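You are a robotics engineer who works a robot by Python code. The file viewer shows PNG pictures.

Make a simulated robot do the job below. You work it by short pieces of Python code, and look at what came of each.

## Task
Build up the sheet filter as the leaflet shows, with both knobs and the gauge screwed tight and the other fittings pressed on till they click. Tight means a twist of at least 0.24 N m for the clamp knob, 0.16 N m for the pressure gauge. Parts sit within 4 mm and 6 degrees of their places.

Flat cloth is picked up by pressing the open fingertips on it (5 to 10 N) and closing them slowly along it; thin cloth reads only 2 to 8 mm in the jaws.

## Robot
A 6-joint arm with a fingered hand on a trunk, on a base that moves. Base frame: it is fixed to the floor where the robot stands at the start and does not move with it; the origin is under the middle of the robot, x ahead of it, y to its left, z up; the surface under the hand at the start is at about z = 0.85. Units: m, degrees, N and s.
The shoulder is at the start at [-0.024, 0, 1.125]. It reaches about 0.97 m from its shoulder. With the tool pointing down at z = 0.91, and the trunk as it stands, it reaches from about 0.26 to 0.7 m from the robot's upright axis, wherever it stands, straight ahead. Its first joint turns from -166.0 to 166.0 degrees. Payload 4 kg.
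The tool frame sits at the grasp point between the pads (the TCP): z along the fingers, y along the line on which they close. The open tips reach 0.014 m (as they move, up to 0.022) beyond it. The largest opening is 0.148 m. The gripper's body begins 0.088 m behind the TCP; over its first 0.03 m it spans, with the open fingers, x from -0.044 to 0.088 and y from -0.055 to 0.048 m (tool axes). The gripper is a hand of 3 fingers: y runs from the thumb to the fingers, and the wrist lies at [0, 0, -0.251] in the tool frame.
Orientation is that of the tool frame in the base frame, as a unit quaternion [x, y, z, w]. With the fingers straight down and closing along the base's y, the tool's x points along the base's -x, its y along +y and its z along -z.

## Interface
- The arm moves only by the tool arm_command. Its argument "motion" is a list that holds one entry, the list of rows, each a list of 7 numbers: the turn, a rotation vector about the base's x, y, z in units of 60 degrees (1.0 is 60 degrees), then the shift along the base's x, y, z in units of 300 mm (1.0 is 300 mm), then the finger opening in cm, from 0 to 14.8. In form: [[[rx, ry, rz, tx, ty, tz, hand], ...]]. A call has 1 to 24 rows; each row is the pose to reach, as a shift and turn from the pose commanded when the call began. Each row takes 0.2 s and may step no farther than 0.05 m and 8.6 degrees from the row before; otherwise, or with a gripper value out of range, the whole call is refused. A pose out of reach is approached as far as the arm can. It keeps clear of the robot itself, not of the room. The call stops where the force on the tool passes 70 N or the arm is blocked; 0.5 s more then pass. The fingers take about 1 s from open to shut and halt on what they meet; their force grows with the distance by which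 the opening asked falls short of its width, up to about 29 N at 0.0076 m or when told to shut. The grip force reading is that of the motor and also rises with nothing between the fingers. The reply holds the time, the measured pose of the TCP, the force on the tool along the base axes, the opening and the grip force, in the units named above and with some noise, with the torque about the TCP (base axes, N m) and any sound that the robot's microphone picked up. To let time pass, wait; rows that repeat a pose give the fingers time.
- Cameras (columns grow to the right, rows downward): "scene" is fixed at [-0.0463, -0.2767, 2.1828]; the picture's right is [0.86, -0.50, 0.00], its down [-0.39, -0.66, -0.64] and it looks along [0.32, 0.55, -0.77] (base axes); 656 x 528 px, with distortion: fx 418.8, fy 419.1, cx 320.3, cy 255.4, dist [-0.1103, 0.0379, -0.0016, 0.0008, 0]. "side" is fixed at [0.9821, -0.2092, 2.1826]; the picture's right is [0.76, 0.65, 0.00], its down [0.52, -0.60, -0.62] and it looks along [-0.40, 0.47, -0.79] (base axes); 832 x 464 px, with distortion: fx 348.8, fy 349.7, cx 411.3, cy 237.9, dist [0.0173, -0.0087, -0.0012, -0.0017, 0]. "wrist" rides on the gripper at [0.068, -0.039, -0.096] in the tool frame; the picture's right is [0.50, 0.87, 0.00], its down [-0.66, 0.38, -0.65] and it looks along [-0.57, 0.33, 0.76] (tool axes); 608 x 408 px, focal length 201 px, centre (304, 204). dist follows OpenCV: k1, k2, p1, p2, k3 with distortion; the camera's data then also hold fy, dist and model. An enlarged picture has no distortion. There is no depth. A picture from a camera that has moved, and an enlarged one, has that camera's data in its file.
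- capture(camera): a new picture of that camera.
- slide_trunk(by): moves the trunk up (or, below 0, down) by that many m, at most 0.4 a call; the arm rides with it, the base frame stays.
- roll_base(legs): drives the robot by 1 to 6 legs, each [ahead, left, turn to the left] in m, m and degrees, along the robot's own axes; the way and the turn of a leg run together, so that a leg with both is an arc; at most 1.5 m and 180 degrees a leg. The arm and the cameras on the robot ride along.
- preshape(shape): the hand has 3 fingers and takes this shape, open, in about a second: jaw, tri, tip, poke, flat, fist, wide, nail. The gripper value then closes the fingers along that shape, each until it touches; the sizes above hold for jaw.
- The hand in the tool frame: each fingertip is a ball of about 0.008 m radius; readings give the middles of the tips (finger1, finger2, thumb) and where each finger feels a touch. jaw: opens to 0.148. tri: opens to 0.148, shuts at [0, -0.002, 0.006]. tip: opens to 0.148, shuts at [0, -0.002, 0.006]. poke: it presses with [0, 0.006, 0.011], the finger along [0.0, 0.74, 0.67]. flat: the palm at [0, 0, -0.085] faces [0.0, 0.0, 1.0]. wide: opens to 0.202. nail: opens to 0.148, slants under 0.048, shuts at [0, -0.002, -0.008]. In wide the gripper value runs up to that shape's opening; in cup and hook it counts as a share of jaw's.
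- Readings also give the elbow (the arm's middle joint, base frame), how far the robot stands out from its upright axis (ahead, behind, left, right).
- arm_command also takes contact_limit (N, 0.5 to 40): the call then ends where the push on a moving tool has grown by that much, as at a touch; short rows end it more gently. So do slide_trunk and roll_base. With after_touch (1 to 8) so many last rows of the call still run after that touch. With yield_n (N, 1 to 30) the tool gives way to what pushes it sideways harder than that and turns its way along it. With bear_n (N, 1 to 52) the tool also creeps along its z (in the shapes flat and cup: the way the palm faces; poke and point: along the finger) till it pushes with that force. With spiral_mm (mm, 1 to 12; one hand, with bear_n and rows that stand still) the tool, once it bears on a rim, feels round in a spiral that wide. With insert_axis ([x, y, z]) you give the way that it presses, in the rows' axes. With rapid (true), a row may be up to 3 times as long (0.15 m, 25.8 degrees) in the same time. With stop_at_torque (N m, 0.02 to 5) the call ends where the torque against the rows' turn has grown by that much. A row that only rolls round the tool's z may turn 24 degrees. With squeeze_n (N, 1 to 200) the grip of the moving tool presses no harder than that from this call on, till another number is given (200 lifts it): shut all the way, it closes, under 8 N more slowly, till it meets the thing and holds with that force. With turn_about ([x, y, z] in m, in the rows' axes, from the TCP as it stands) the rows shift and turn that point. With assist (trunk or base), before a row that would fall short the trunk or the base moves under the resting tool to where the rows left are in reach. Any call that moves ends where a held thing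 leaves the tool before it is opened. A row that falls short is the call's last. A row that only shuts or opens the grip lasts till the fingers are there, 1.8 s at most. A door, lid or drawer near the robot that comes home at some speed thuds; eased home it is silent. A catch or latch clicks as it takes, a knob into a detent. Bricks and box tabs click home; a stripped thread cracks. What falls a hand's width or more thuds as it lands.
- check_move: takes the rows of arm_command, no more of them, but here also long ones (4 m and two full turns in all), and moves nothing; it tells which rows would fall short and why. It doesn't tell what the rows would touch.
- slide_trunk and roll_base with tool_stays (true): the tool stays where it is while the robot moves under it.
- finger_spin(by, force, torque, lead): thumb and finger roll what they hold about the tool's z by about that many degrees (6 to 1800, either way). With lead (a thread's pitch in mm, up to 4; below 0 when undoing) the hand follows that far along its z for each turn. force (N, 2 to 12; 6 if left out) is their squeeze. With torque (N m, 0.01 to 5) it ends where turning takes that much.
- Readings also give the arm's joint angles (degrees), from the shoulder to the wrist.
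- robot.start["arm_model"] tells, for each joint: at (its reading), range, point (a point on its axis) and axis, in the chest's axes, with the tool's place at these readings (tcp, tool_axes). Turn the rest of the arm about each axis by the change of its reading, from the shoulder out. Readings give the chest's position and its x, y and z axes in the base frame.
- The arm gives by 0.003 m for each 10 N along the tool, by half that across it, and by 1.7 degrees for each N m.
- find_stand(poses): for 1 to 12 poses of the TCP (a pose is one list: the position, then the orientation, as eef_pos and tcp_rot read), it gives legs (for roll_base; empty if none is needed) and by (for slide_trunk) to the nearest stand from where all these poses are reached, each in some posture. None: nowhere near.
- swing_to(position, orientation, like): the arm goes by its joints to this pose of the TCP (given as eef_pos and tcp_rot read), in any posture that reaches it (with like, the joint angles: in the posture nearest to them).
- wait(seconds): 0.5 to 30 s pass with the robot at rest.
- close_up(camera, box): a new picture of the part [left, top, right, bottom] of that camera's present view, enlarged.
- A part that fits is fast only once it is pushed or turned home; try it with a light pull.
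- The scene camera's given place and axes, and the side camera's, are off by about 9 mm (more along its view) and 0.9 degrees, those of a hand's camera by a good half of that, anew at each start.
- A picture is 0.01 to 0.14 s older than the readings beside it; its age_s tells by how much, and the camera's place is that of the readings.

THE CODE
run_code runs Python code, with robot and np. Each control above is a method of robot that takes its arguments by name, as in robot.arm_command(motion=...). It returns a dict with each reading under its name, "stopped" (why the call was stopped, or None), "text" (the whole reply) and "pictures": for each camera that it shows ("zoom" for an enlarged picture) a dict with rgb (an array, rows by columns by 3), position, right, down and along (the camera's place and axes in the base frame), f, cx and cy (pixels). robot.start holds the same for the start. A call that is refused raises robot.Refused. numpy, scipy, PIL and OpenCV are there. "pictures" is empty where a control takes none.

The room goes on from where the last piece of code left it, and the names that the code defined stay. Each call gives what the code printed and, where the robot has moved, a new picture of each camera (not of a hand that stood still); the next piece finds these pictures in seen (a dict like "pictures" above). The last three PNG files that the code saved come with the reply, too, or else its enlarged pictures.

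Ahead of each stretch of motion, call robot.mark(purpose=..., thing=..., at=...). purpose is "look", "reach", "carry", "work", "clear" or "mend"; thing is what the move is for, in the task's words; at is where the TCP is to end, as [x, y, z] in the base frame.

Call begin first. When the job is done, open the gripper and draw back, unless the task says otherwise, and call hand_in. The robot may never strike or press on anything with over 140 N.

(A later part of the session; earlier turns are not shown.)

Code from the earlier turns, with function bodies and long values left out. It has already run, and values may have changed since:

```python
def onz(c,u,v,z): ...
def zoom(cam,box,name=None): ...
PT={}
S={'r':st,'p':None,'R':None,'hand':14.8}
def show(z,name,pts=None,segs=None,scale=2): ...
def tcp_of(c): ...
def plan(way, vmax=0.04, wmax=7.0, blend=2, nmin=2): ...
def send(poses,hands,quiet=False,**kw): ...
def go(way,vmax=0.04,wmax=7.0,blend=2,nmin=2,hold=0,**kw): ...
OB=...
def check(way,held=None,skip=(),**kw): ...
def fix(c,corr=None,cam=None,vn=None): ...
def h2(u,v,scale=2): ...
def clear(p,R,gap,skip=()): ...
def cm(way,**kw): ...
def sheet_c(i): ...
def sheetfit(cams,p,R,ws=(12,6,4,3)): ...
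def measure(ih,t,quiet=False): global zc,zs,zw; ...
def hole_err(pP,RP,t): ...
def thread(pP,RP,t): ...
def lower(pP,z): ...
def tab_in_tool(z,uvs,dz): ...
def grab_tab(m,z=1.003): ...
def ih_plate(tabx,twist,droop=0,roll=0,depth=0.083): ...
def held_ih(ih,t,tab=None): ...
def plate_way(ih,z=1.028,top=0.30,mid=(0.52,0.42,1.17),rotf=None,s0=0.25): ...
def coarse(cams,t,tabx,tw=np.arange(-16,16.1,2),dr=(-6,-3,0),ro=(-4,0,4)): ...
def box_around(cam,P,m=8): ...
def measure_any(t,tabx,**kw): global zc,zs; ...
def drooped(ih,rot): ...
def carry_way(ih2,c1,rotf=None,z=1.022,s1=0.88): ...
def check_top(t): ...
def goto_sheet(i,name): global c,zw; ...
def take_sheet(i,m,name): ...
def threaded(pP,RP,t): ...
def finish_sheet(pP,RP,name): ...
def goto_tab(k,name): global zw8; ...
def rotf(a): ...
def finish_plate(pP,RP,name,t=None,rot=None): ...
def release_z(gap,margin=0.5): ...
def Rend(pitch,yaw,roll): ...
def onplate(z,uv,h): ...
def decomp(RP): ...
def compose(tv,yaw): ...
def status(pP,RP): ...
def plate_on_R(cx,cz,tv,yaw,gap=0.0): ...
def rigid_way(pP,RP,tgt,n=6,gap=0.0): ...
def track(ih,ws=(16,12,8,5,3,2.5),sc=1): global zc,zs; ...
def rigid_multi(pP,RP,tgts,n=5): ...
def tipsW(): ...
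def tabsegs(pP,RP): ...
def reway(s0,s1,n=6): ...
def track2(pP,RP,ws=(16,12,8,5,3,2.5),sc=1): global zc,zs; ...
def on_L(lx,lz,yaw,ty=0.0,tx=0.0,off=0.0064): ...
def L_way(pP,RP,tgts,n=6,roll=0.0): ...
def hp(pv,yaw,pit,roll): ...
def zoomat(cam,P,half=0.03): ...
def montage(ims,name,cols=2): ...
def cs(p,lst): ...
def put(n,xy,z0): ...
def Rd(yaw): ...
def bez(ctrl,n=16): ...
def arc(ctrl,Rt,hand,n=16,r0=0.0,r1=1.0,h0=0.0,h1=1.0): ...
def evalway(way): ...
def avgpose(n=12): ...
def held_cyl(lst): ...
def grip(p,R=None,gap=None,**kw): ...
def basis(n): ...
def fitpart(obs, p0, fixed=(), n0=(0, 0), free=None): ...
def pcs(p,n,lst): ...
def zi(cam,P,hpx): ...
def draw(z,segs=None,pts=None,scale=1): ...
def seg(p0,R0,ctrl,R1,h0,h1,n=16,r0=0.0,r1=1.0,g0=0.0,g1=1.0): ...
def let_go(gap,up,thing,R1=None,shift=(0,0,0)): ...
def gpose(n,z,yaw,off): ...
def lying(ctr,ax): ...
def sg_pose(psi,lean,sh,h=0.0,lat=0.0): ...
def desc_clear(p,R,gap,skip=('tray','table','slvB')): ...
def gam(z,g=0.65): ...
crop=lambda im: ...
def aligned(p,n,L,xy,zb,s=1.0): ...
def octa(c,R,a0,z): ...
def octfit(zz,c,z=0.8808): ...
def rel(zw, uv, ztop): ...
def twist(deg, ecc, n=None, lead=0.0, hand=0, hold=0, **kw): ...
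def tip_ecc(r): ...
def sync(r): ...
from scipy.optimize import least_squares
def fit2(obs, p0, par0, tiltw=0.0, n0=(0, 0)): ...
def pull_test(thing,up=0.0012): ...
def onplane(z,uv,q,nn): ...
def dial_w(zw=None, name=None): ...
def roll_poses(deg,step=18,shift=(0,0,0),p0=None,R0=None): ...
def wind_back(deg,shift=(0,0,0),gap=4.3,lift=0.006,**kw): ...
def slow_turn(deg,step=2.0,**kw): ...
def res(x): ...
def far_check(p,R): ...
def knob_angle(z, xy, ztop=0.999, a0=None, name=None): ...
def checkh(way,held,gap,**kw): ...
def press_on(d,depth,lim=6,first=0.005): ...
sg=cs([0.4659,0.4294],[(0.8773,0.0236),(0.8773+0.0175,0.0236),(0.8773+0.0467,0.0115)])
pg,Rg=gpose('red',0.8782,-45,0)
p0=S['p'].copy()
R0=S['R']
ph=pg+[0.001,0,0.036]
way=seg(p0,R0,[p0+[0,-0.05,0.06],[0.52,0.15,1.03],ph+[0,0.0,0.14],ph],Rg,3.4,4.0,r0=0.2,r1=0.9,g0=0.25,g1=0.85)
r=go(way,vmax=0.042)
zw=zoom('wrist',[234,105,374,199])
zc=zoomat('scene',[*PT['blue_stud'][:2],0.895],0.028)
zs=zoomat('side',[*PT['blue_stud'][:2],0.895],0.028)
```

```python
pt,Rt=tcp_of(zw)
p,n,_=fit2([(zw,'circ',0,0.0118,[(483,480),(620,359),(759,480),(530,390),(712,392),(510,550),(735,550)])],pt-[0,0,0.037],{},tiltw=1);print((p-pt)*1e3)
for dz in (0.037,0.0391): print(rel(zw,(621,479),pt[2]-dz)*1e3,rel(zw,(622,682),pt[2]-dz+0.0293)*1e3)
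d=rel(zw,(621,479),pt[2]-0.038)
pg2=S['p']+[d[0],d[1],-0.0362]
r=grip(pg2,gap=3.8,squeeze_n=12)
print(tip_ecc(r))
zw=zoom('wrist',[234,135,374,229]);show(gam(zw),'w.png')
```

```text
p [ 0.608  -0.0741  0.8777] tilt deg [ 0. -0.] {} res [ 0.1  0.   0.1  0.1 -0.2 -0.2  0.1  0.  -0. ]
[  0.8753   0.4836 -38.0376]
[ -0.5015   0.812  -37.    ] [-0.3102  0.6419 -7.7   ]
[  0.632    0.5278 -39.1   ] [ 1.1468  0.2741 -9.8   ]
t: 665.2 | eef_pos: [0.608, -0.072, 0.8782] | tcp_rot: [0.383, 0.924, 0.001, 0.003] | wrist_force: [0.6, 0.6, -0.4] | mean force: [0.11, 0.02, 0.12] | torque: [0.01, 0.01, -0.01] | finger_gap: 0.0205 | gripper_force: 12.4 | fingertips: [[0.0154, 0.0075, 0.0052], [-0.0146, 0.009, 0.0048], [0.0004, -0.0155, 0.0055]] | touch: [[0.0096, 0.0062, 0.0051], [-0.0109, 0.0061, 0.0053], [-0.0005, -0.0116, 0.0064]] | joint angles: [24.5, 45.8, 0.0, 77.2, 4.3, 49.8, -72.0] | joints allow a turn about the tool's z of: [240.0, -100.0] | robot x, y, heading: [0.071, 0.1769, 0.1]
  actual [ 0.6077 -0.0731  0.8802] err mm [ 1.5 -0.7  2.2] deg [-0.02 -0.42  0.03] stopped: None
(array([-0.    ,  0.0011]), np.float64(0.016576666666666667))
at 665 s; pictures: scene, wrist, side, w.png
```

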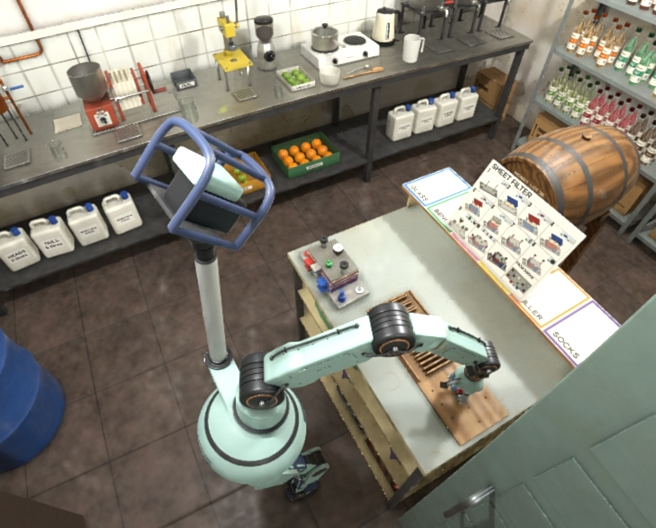

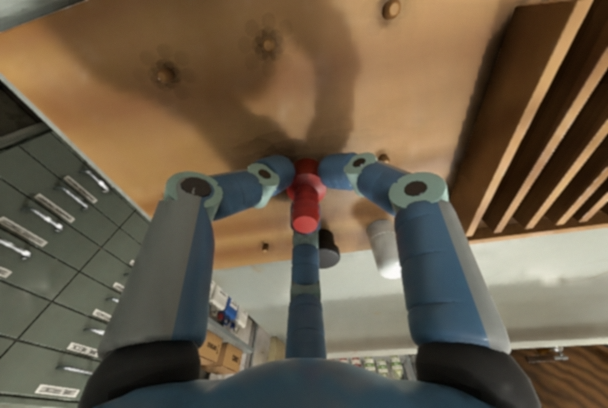

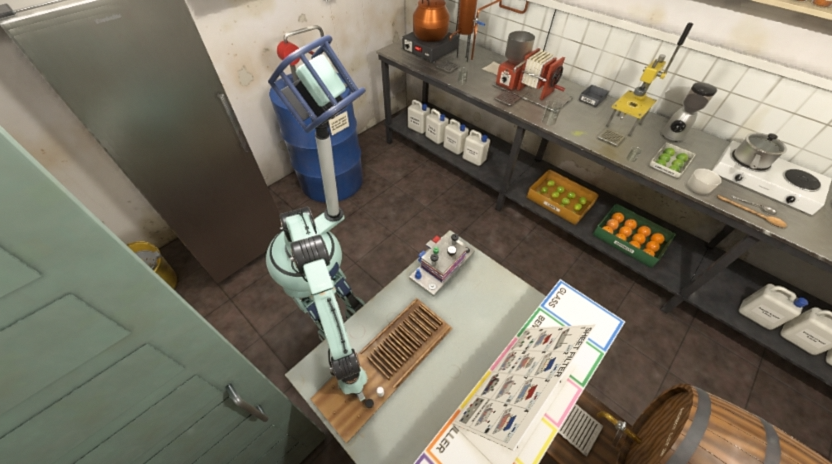

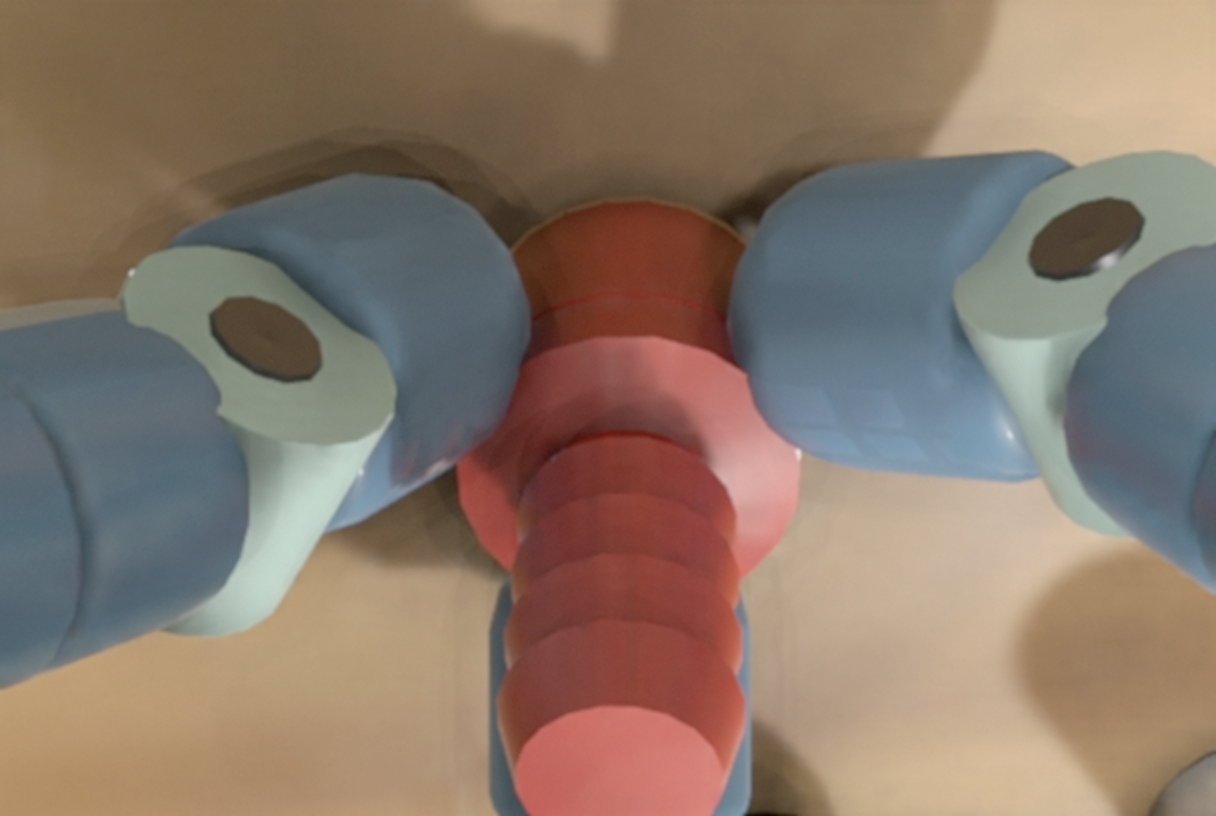

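```python
del OB['red']
HN=held_cyl([(0.012,0.0005,0.0185),(0.007,-0.029,0)])
p0=S['p'].copy();R0=S['R'];R1=Rd(-47)
ph=np.array([*PT['red_stud'][:2],0.8897+0.008+0.018])+[0,0.002,0]
p1=p0+[0,0,0.022]
way=[(p1,R0,0)]+seg(p1,R0,[p1+[0,0,0.15],[0.47,0.30,1.07],[0.42,0.66,1.10],[0.44,0.745,1.04],ph+[-0.005,0.025,0.045],ph],R1,0,0,n=28)
checkh(way,HN,2.1,vmax=0.045,skip=('tray','table'));ok=cm(way,vmax=0.045)
print(np.array([p for p,R in plan(way,vmax=0.045)[0]]).round(3))
```

```text
rows 23 ikerr 0.0 qend [-51.  52.   0.  62.  -7.  61.  11.] max dq [6. 7. 0. 8. 1. 4. 6.] min|q6| 52.0
   [(('hand', 'stack'), np.float64(8.7), 22), (('hand', 'knobA'), np.float64(10.5), 22), (('hand', 'black'), np.float64(15.7), 0), (('hand', 'tabR'), np.float64(22.1), 22), (('held', 'base'), np.float64(22.4), 22), (('hand', 'slvA'), np.float64(22.4), 22)]
every row is in reach
[[ 0.606 -0.072  0.892]
 [ 0.603 -0.062  0.925]
 [ 0.594 -0.037  0.959]
 [ 0.583 -0.002  0.984]
 [ 0.571  0.038  1.002]
 [ 0.559  0.08   1.015]
 [ 0.547  0.122  1.026]
 [ 0.535  0.165  1.035]
 [ 0.524  0.209  1.042]
 [ 0.514  0.253  1.048]
 [ 0.503  0.297  1.052]
 [ 0.494  0.341  1.055]
 [ 0.485  0.385  1.057]
 [ 0.476  0.43   1.058]
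 [ 0.468  0.475  1.057]
 [ 0.462  0.52   1.055]
 [ 0.456  0.564  1.05 ]
 [ 0.451  0.609  1.041]
 [ 0.449  0.651  1.026]
 [ 0.451  0.685  1.   ]
 [ 0.457  0.698  0.962]
 [ 0.462  0.692  0.929]
 [ 0.464  0.686  0.916]]
at 665 s; pictures: scene, wrist, side
```

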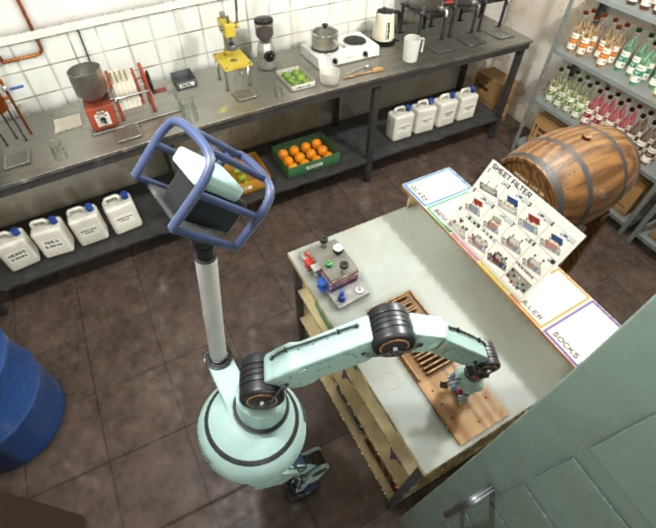

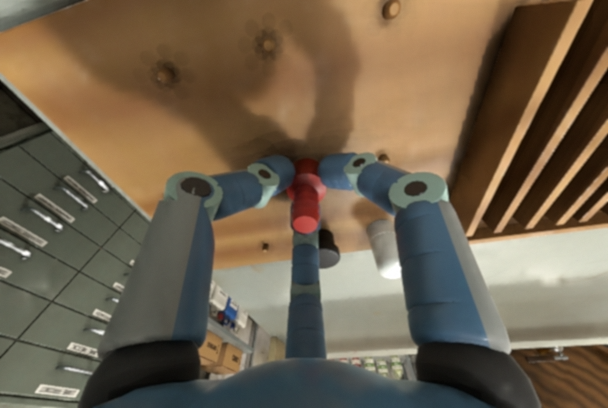

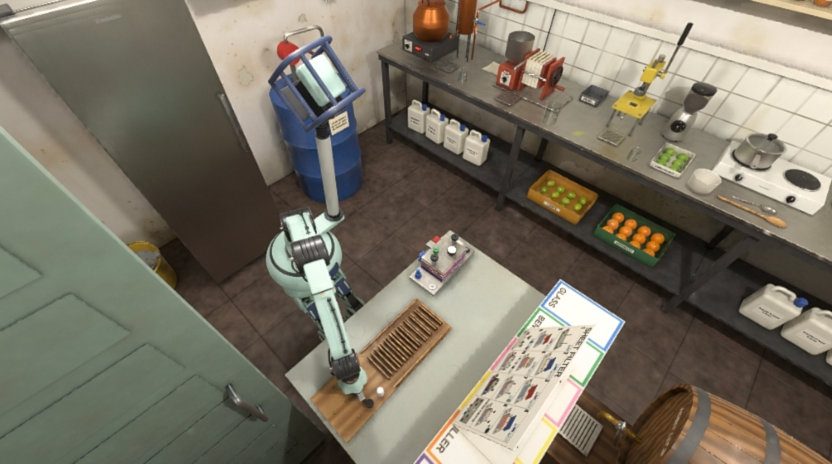

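```python
robot.mark(purpose='carry',thing='red nozzle',at=[float(a) for a in ph-[0,0.002,0.020]])
r=go(way,vmax=0.045,hold=1)
print(tip_ecc(r))
zw=zoom('wrist',[234,125,374,219]);show(gam(zw),'w.png')
zc=zoomat('scene',ph+[0,0,-0.005],0.028);zs=zoomat('side',ph+[0,0,0.02],0.028)
show(gam(zc),'c.png');show(gam(zs),'s.png')
```

```text
t: 670.2 | eef_pos: [0.4652, 0.6878, 0.9152] | tcp_rot: [0.401, 0.916, -0.002, 0.0] | wrist_force: [0.1, -0.1, -0.8] | torque: [0.01, 0.01, 0.0] | finger_gap: 0.0206 | gripper_force: 12.1 | fingertips: [[0.0146, 0.009, 0.0054], [-0.0146, 0.009, 0.0048], [0.0004, -0.0155, 0.0055]] | touch: [[0.01, 0.0076, 0.0047], [-0.0106, 0.0057, 0.005], [-0.0001, -0.0117, 0.006]] | joint angles: [-51.4, 52.5, 0.0, 61.1, -6.8, 62.1, 11.7] | joints allow a turn about the tool's z of: [160.0, -180.0] | robot x, y, heading: [0.071, 0.1769, 0.1]
  actual [0.4655 0.6871 0.9151] err mm [ 1.3  1.  -0.6] deg [-0.3  -0.01 -0.31] stopped: None
(array([0.    , 0.0011]), np.float64(0.01659573333333333))
at 670 s; pictures: scene, wrist, side, w.png, c.png, s.png
```

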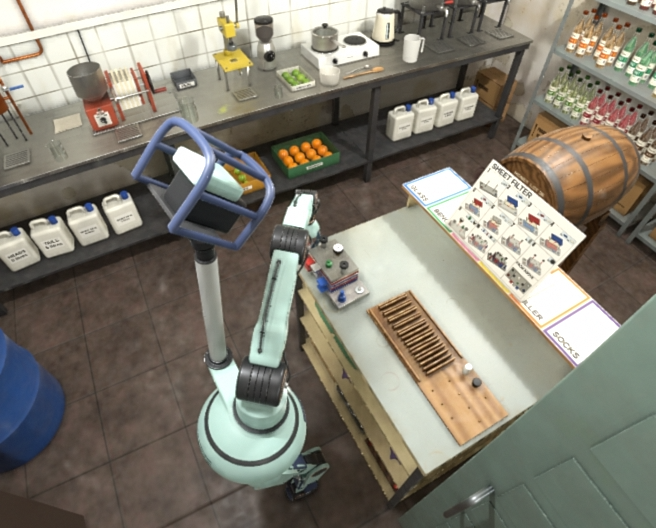

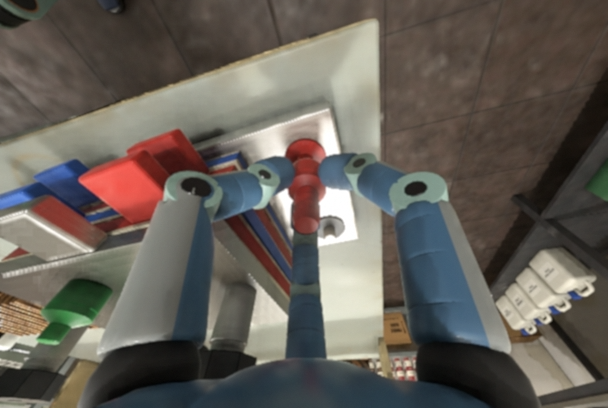

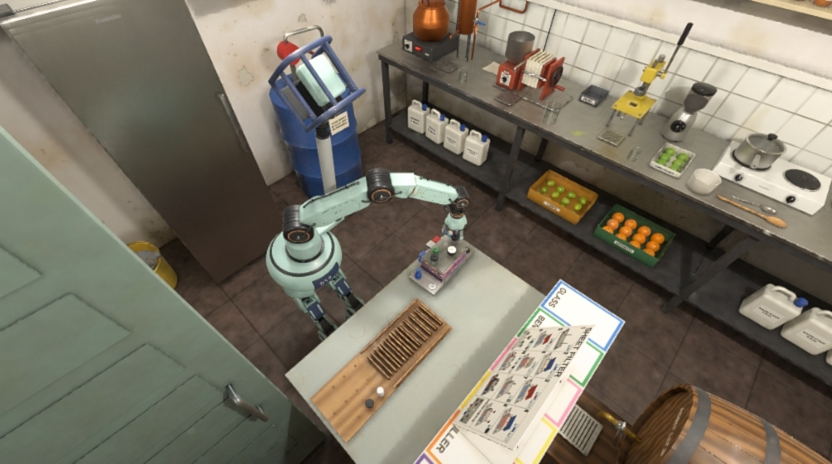

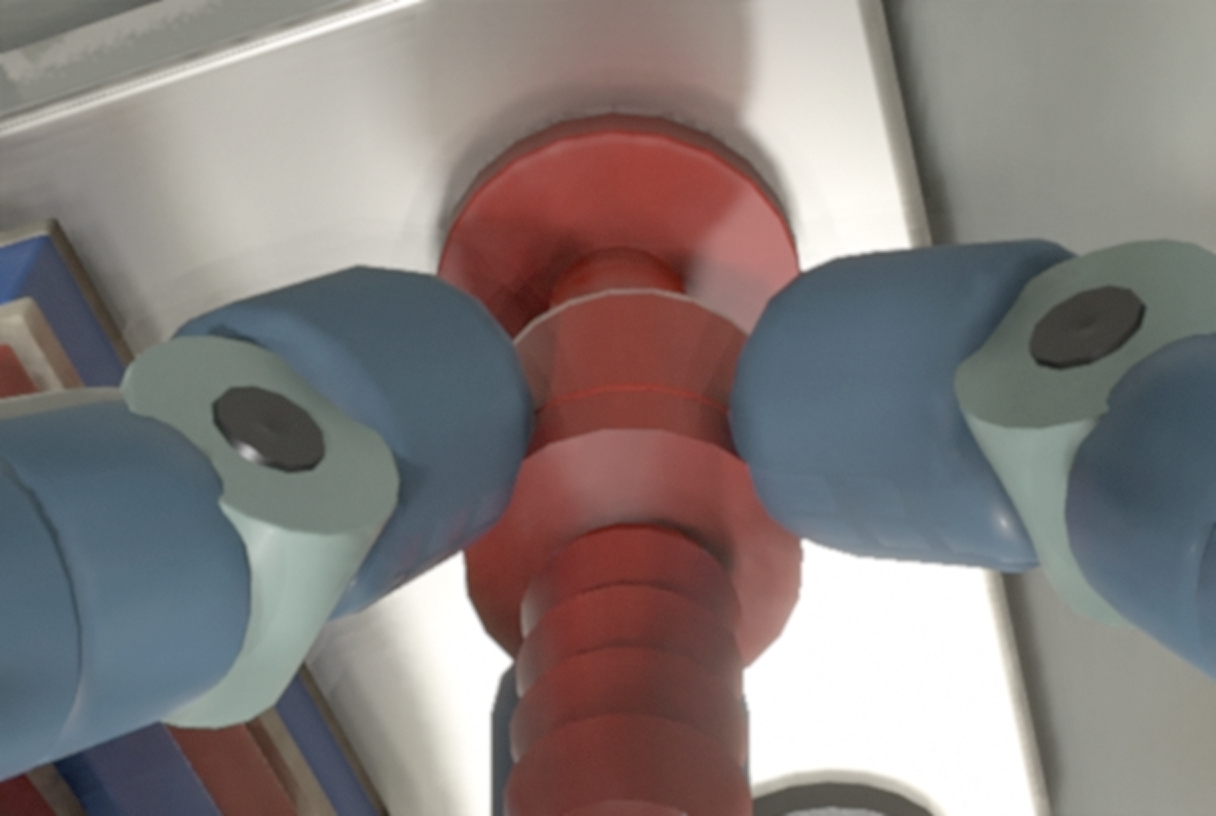

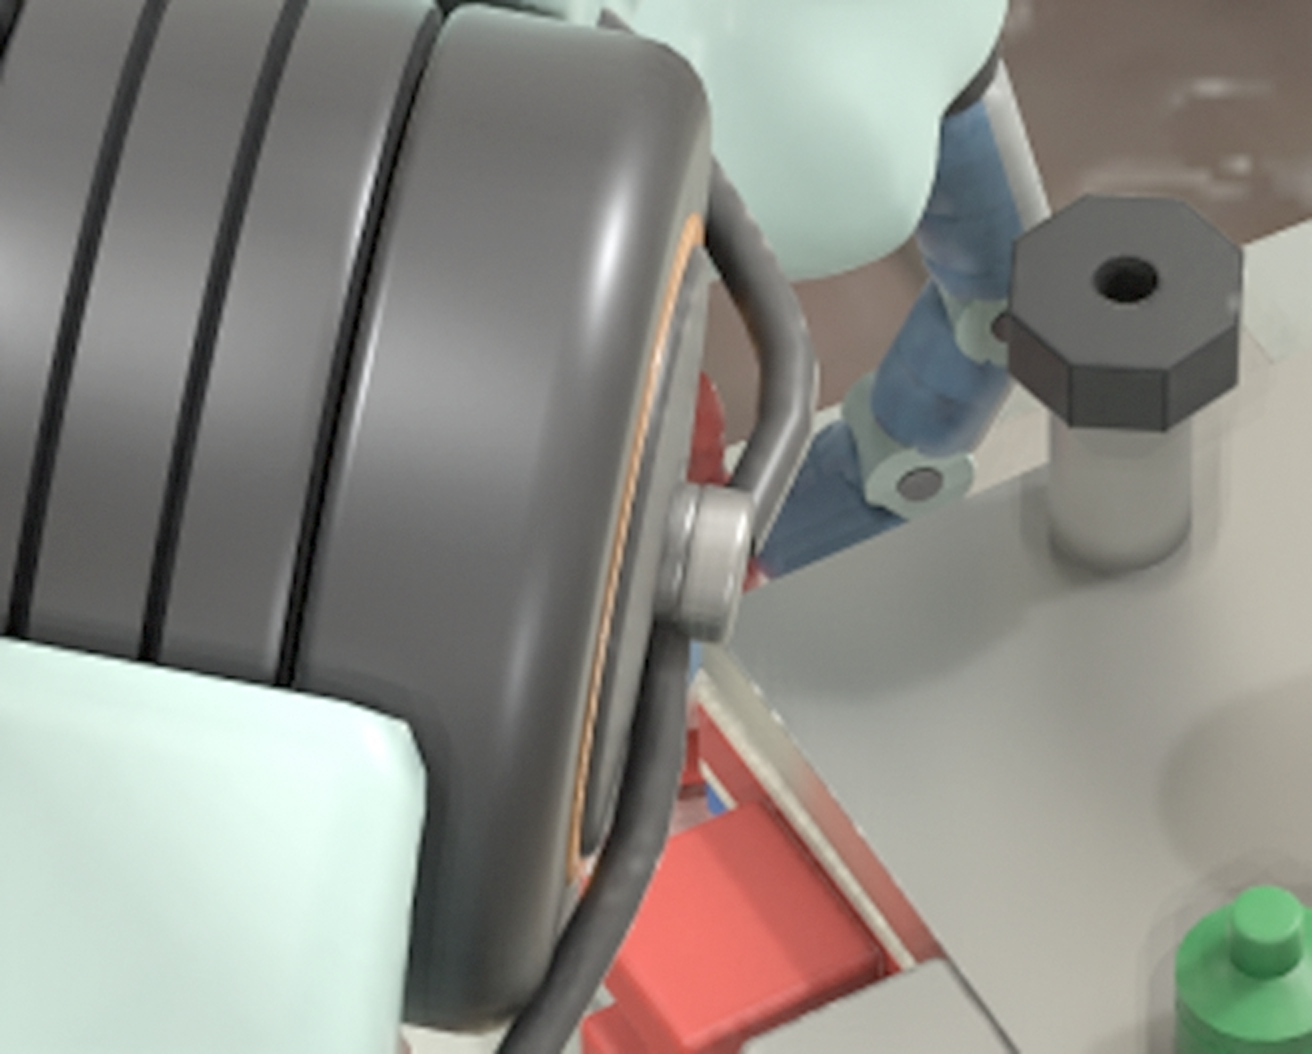

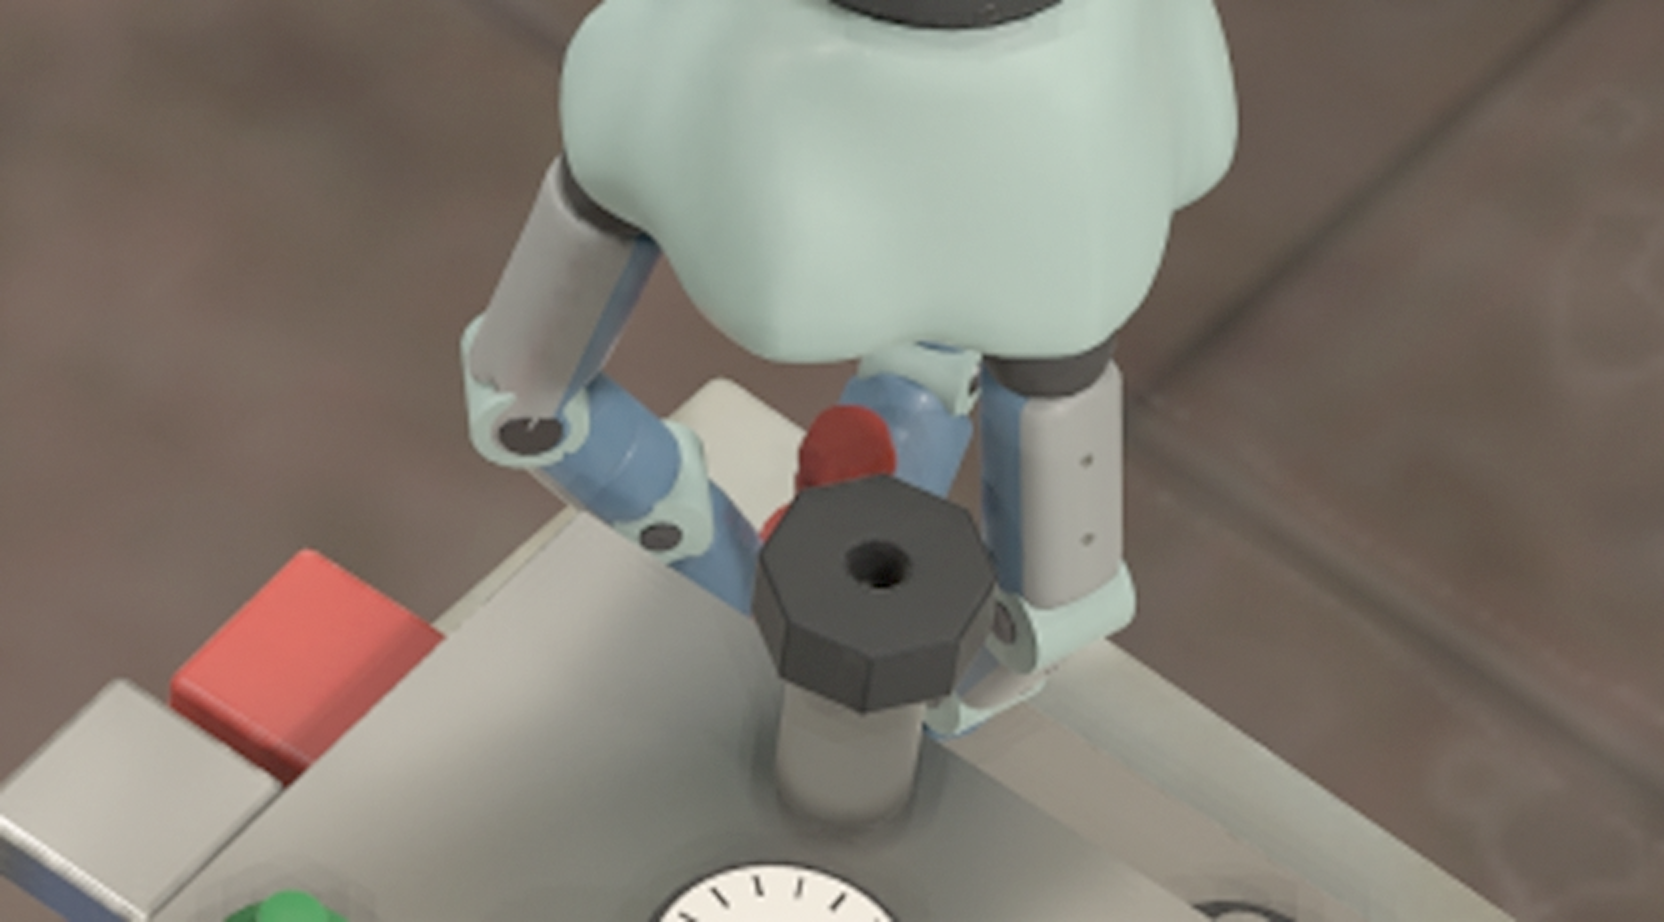

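```python
def circ_at(z,pts,zz,r=None):
    P=np.array([onz(fix(z),*h2(*uv),zz)[:2] for uv in pts])
    if r is None:
        s=least_squares(lambda x:(np.linalg.norm(P-x[:2],axis=1)-x[2])*1e3,[*P.mean(0),0.01],x_scale=1e-3)
    else:
        c0=P.mean(0)+0.3*r*fix(z)['along'][:2]
        s=least_squares(lambda x:(np.linalg.norm(P-x[:2],axis=1)-r)*1e3,c0,x_scale=1e-3)
    return s.x
pt,Rt=tcp_of(zw);print('tcp',pt)
col=[(620,133),(443,272),(797,270),(500,178),(740,176),(560,143),(680,142)]
print('collar',circ_at(zw,col,0.8773),circ_at(zw,col,0.8773,0.015),'PT',PT['red_stud'])
rim=[(632,429),(464,565),(802,560),(530,455),(735,455),(490,640),(770,642)];bot=[(632,290),(520,338),(740,332),(570,299),(690,298)]
zw2=zoom('wrist',[254,180,354,247]);show(gam(zw2),'w.png')
for dz in (-0.002,-0.0005,0.001):
    print(dz,'rim',circ_at(zw,rim,pt[2]+dz),'bottom',circ_at(zw,bot,pt[2]+dz-0.0175,0.0118))
for zt in (0.942,0.944,0.946): print('side barb',zt,onz(fix(zs),*h2(850,437),zt))
p,n,_=fit2([(zs,'pt',0,0,[(850,437)]),(zs,'sil',0,0.007,[(798,462),(896,462)]),(zc,'sil',0,0.007,[(724,428)]),(zs,'circ',0.0293,0.0118,[(763,532),(775,513)])],pt+[0,0,0.029],{},tiltw=0.02)
```

```text
tcp [0.4655 0.6871 0.9151]
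collar [0.4652 0.6876 0.0153] [0.4648 0.6877] PT [0.4642 0.6842 0.8897]
-0.002 rim [0.4668 0.688  0.012 ] bottom [0.4659 0.6884]
-0.0005 rim [0.4657 0.6883 0.0118] bottom [0.4652 0.6886]
0.001 rim [0.4646 0.6887 0.0117] bottom [0.4644 0.6888]
side barb 0.942 [0.4642 0.6861 0.942 ]
side barb 0.944 [0.465  0.6847 0.944 ]
side barb 0.946 [0.4658 0.6832 0.946 ]
p [0.4648 0.6852 0.9434] tilt deg [-0.  -0.5] {} res [ 0.1 -0.1  0.2  0.2 -0.  -0.3  0.3 -0.  -0.2]
at 670 s; pictures: w.png
```

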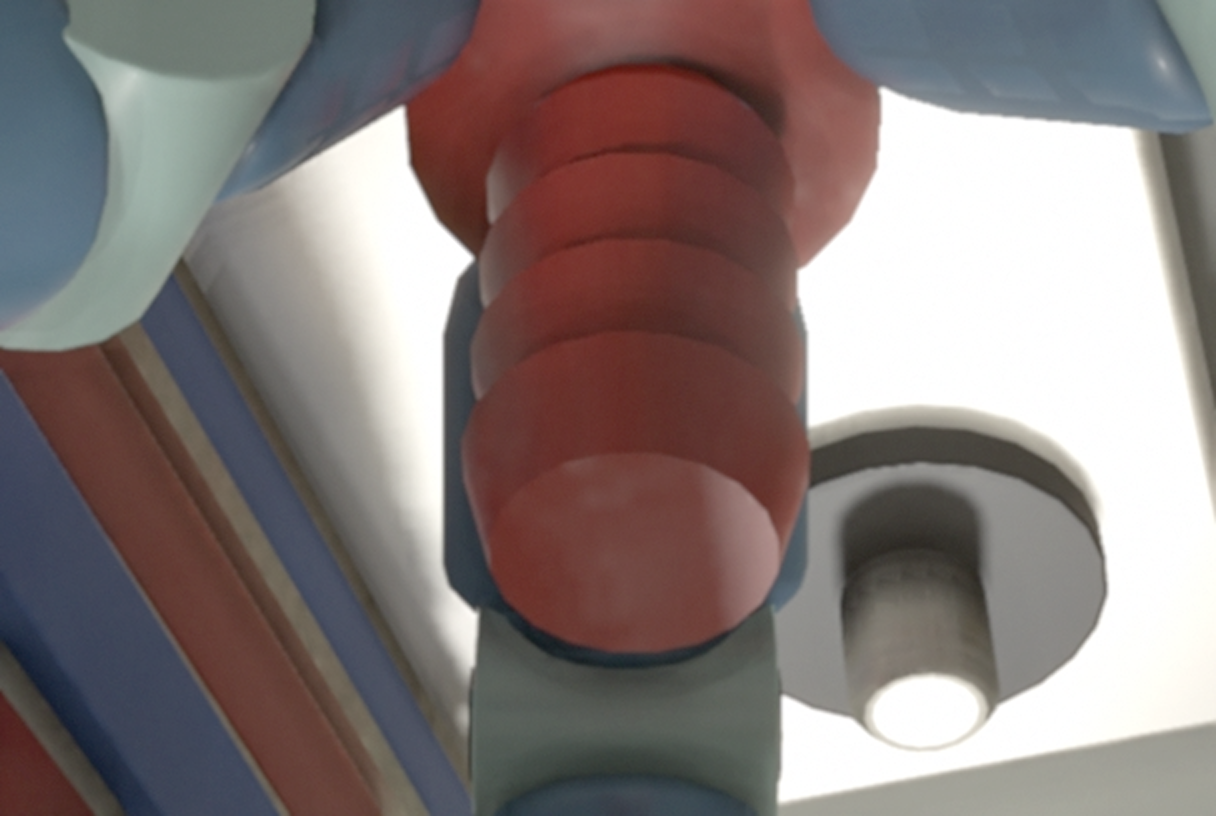

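```python
print('black stud seen from here',onz(fix(zw2),*h2(925,712),0.8895),'vs red collar (0.4652,0.6876)')
r=press_on((-0.0003,-0.0010),0.0225)
if 'snap' in r['text']: r=pull_test('red nozzle',0.0019)
zw=zoom('wrist',[234,125,374,219]);show(gam(zw),'w.png')
```

```text
black stud seen from here [0.5449 0.6878 0.8895] vs red collar (0.4652,0.6876)
t: 672.4 | eef_pos: [0.4649, 0.6855, 0.8964] | tcp_rot: [0.401, 0.916, -0.001, 0.001] | wrist_force: [-0.3, 1.5, 0.3] | torque: [0.0, 0.01, 0.04] | finger_gap: 0.0208 | gripper_force: 11.9 | fingertips: [[0.0146, 0.009, 0.0054], [-0.0146, 0.009, 0.0048], [0.0004, -0.0155, 0.0055]] | touch: [[0.0102, 0.007, 0.0048], [-0.0104, 0.0062, 0.005], [-0.0005, -0.0104, 0.0058]] | joint angles: [-51.2, 53.7, 0.0, 61.9, -7.0, 60.0, 11.7] | joints allow a turn about the tool's z of: [160.0, -180.0] | robot x, y, heading: [0.071, 0.1769, 0.1] | heard: snap | stopped in row 7: the force on the tool changed by as much as was asked; the commanded pose now lies on the row's line, as far along as the tool got
  actual [0.4646 0.6838 0.8973] err mm [ 0.7 -1.4  4.1] deg [-0.27  0.04 -0.33] stopped: stopped in row 7: the force on the tool changed by as much as was asked; the commanded pose now lies on the row's line, as far along as the tool got
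descended 18.8
t: 673.3 | eef_pos: [0.4648, 0.6853, 0.8966] | tcp_rot: [0.401, 0.916, -0.001, 0.001] | wrist_force: [2.3, 2.6, -1.7] | mean force: [1.26, 2.78, -1.27] | torque: [0.02, -0.03, 0.02] | finger_gap: 0.0211 | gripper_force: 12.6 | fingertips: [[0.0146, 0.009, 0.0054], [-0.0146, 0.009, 0.0048], [0.0004, -0.0155, 0.0055]] | touch: [[0.0109, 0.0066, 0.0051], [-0.0116, 0.0073, 0.0043], [0.0002, -0.0101, 0.0049]] | joint angles: [-51.2, 53.5, 0.0, 62.2, -7.0, 59.9, 11.7] | joints allow a turn about the tool's z of: [160.0, -180.0] | robot x, y, heading: [0.071, 0.1769, 0.1]
  actual [0.4644 0.6835 0.8975] err mm [-0.2 -0.3 -1.7] deg [-0.   -0.01  0.02] stopped: None
at 673 s; pictures: scene, wrist, side, w.png
```

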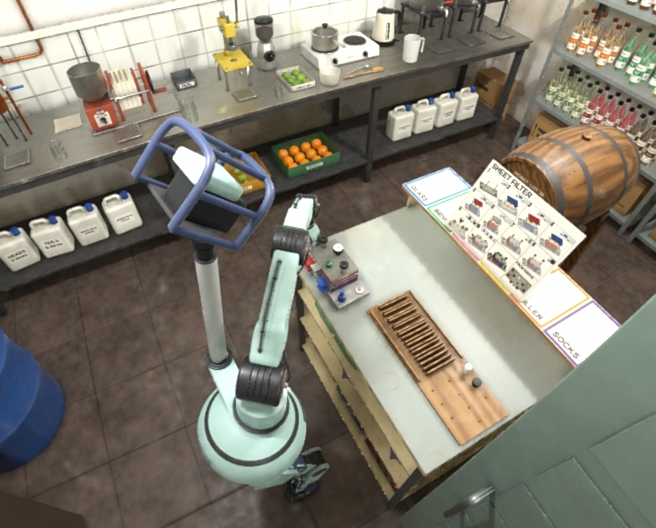

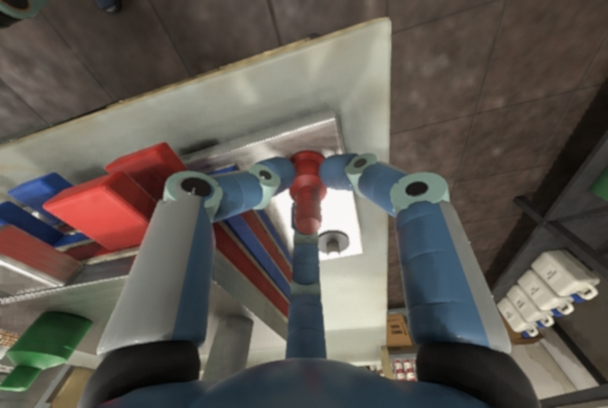

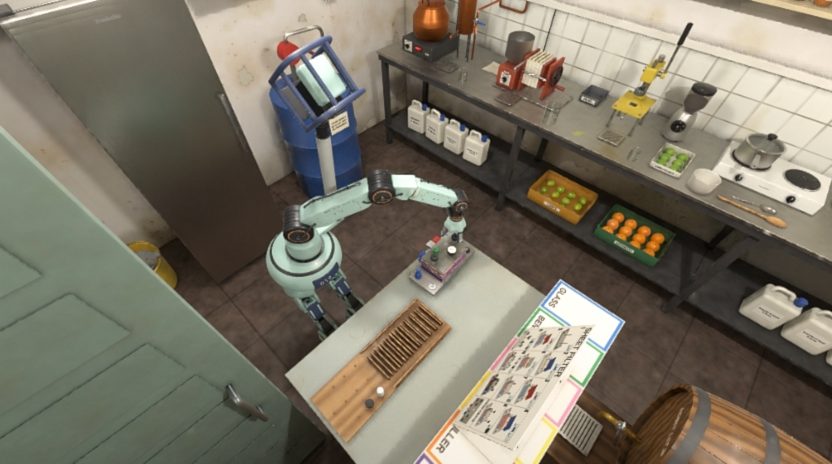

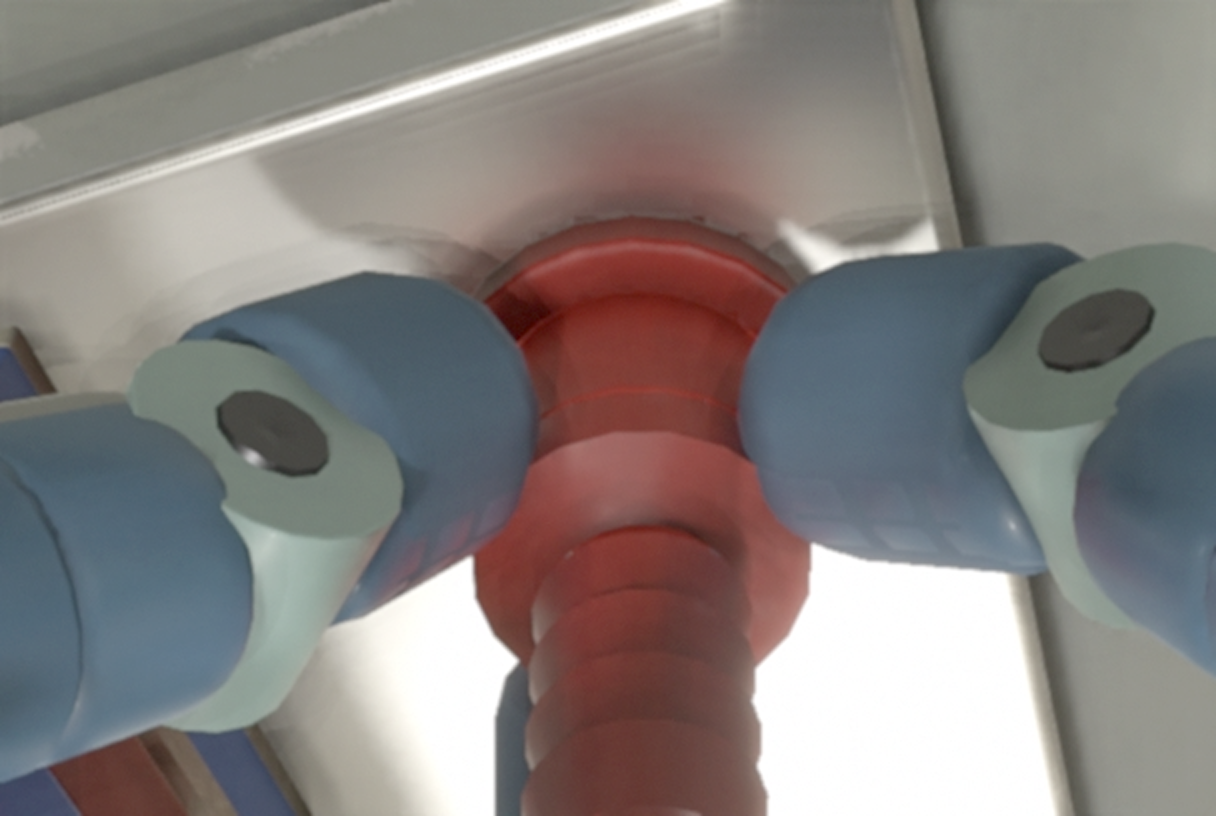

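```python
r=pull_test('red nozzle',0.0010)
zw=zoom('wrist',[234,125,374,219]);show(gam(zw),'w.png')
```

```text
t: 674.2 | eef_pos: [0.4655, 0.6853, 0.8966] | tcp_rot: [0.401, 0.916, -0.002, 0.001] | wrist_force: [0.8, 2.8, -4.3] | mean force: [1.53, 2.0, -4.7] | torque: [0.01, 0.01, 0.02] | finger_gap: 0.021 | gripper_force: 11.9 | fingertips: [[0.0146, 0.009, 0.0054], [-0.0146, 0.009, 0.0048], [0.0004, -0.0155, 0.0055]] | touch: [[0.01, 0.0069, 0.0046], [-0.011, 0.0071, 0.005], [0.0003, -0.0102, 0.0057]] | joint angles: [-51.2, 53.4, 0.0, 62.2, -7.0, 59.9, 11.7] | joints allow a turn about the tool's z of: [160.0, -180.0] | robot x, y, heading: [0.071, 0.1769, 0.1]
  actual [0.4645 0.6859 0.8978] err mm [-0.1  2.2 -2.3] deg [ 0.06 -0.09  0.14] stopped: None
at 674 s; pictures: scene, wrist, side, w.png
```

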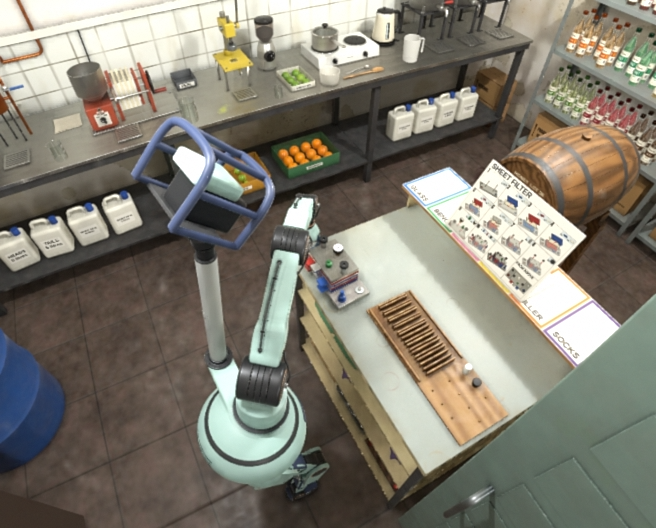

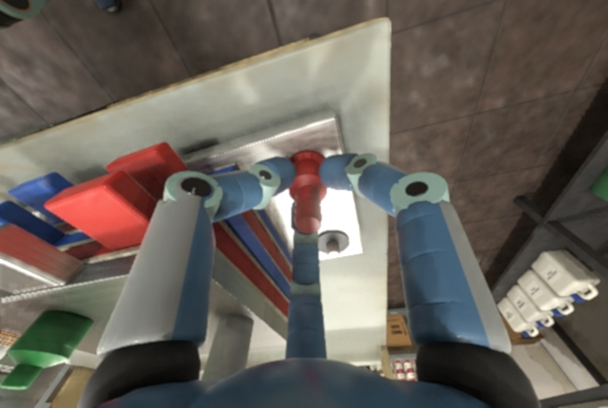

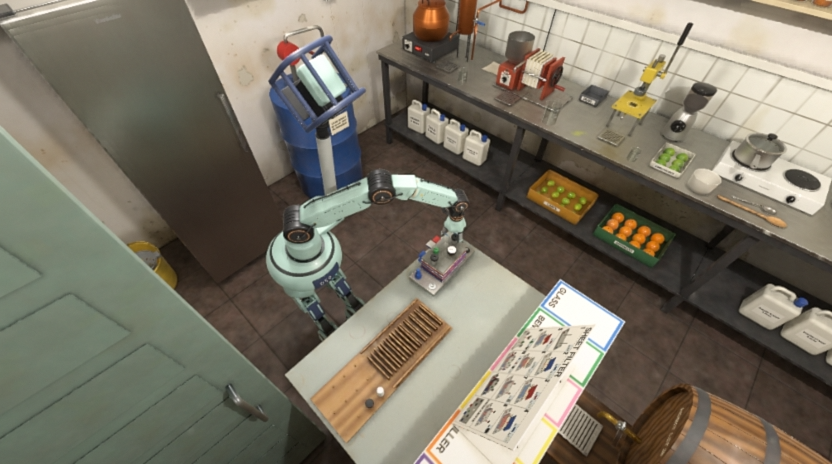

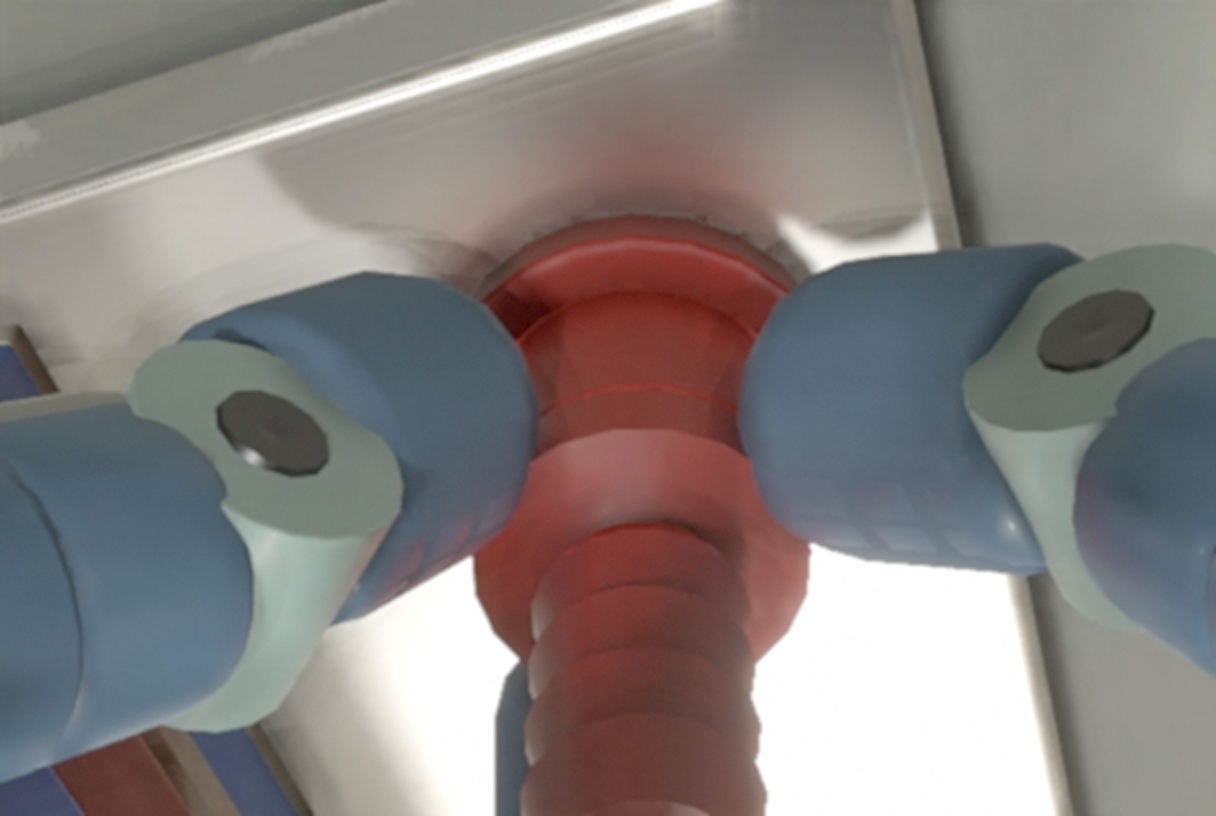

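```python
put('red',(0.4643,0.6843),0.8773)
print([clear(S['p']+np.array([0,0.005*max(0,a-0.3)/0.7,0.046*a]),S['R'],3.3,skip=('base','table'))[:2] for a in (0,0.3,0.62,1)])
r=let_go(3.3,0.046,'red nozzle',shift=(-0.002,0.005,0))
pk=np.array([0.5046,0.6284,0.9980]);Rk=Rd(-47)
p0=S['p'].copy();R0=S['R'];ph=pk+[0,0,0.024]
way=seg(p0,R0,[p0+[-0.004,0.008,0.075],p0+[0.005,-0.005,0.115],ph+[0,0,0.035],ph],Rk,3.3,4.8,g0=0.45,g1=0.9)
check(way,vmax=0.028);ok=cm(way,vmax=0.028)
```

```text
[[(2.5, 'knobA'), (3.9, 'red')], [(7.2, 'red'), (7.3, 'stack')], [(8.3, 'red'), (9.3, 'stack')], [(13.7, 'red'), (14.2, 'stack')]]
rows 8 ikerr 0.0 qend [-46.  42.   0.  62.  -6.  71.   5.] max dq [2. 2. 0. 2. 0. 3. 2.] min|q6| 66.0
   [(('hand', 'knobA'), np.float64(13.8), 7), (('hand', 'stack'), np.float64(16.8), 0), (('hand', 'red'), np.float64(17.0), 0), (('hand', 'slvA'), np.float64(25.6), 0), (('hand', 'rodL'), np.float64(28.4), 7), (('hand', 'gauge'), np.float64(32.0), 7)]
every row is in reach
at 677 s; pictures: scene, wrist, side
```

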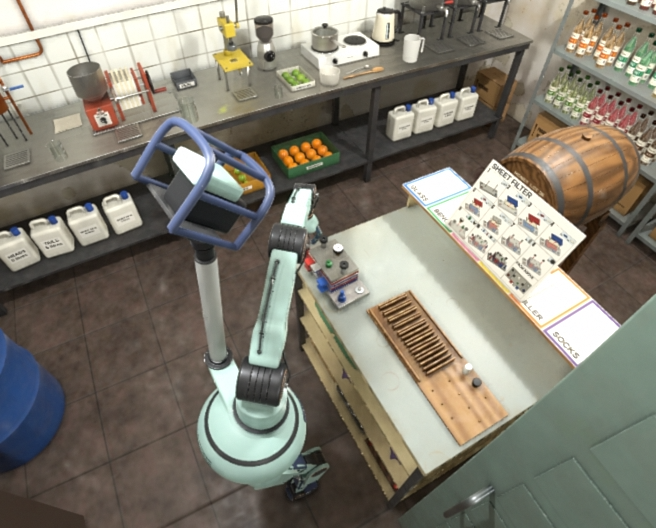

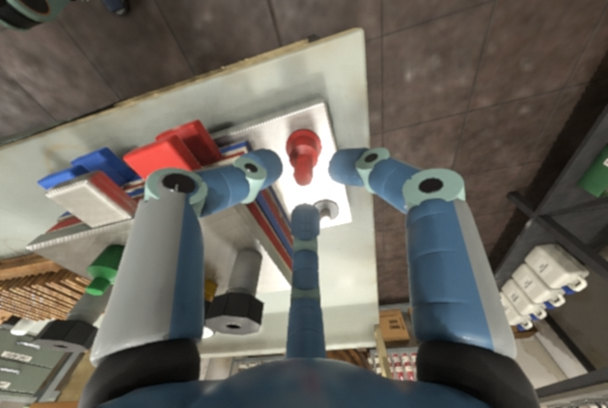

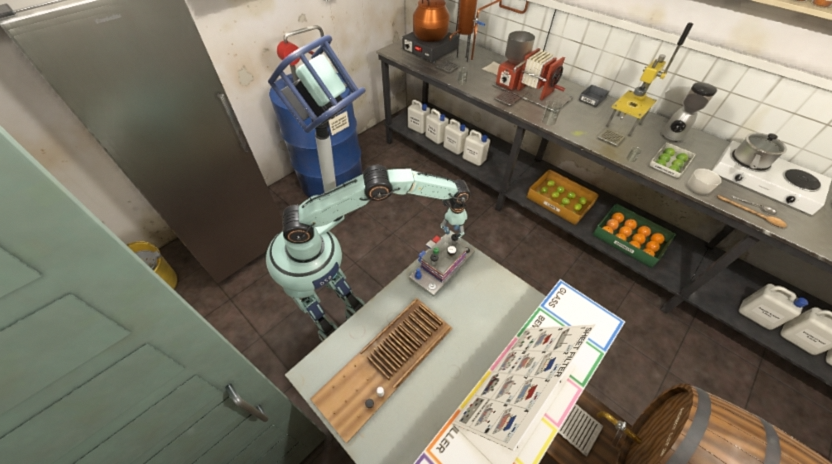

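```python
robot.mark(purpose='mend',thing='left clamp knob',at=[float(a) for a in pk])
r=go(way,vmax=0.028)
zw=zoom('wrist',[234,115,374,209]);show(gam(zw,0.5),'w.png',segs=cs(pk,[(0.999,0.0335)]))
zs=zoomat('side',pk,0.028);show(gam(zs),'s.png',segs=cs(pk,[(0.999,0.0335)]))
```

```text
t: 679.3 | eef_pos: [0.5052, 0.6287, 1.0214] | tcp_rot: [0.397, 0.918, 0.001, 0.0] | wrist_force: [-0.5, 0.1, -0.1] | torque: [0.01, -0.02, 0.02] | finger_gap: 0.0467 | gripper_force: 0.0 | fingertips: [[0.0273, 0.0161, 0.0056], [-0.0272, 0.016, 0.0059], [-0.0006, -0.0309, 0.0058]] | joint angles: [-46.1, 42.0, 0.0, 62.1, -5.8, 70.5, 4.6] | joints allow a turn about the tool's z of: [160.0, -170.0] | robot x, y, heading: [0.071, 0.1769, 0.1]
  actual [0.5047 0.6288 1.0214] err mm [ 0.1  0.4 -0.6] deg [ 0.17 -0.05  0.28] stopped: None
at 679 s; pictures: scene, wrist, side, w.png, s.png
```

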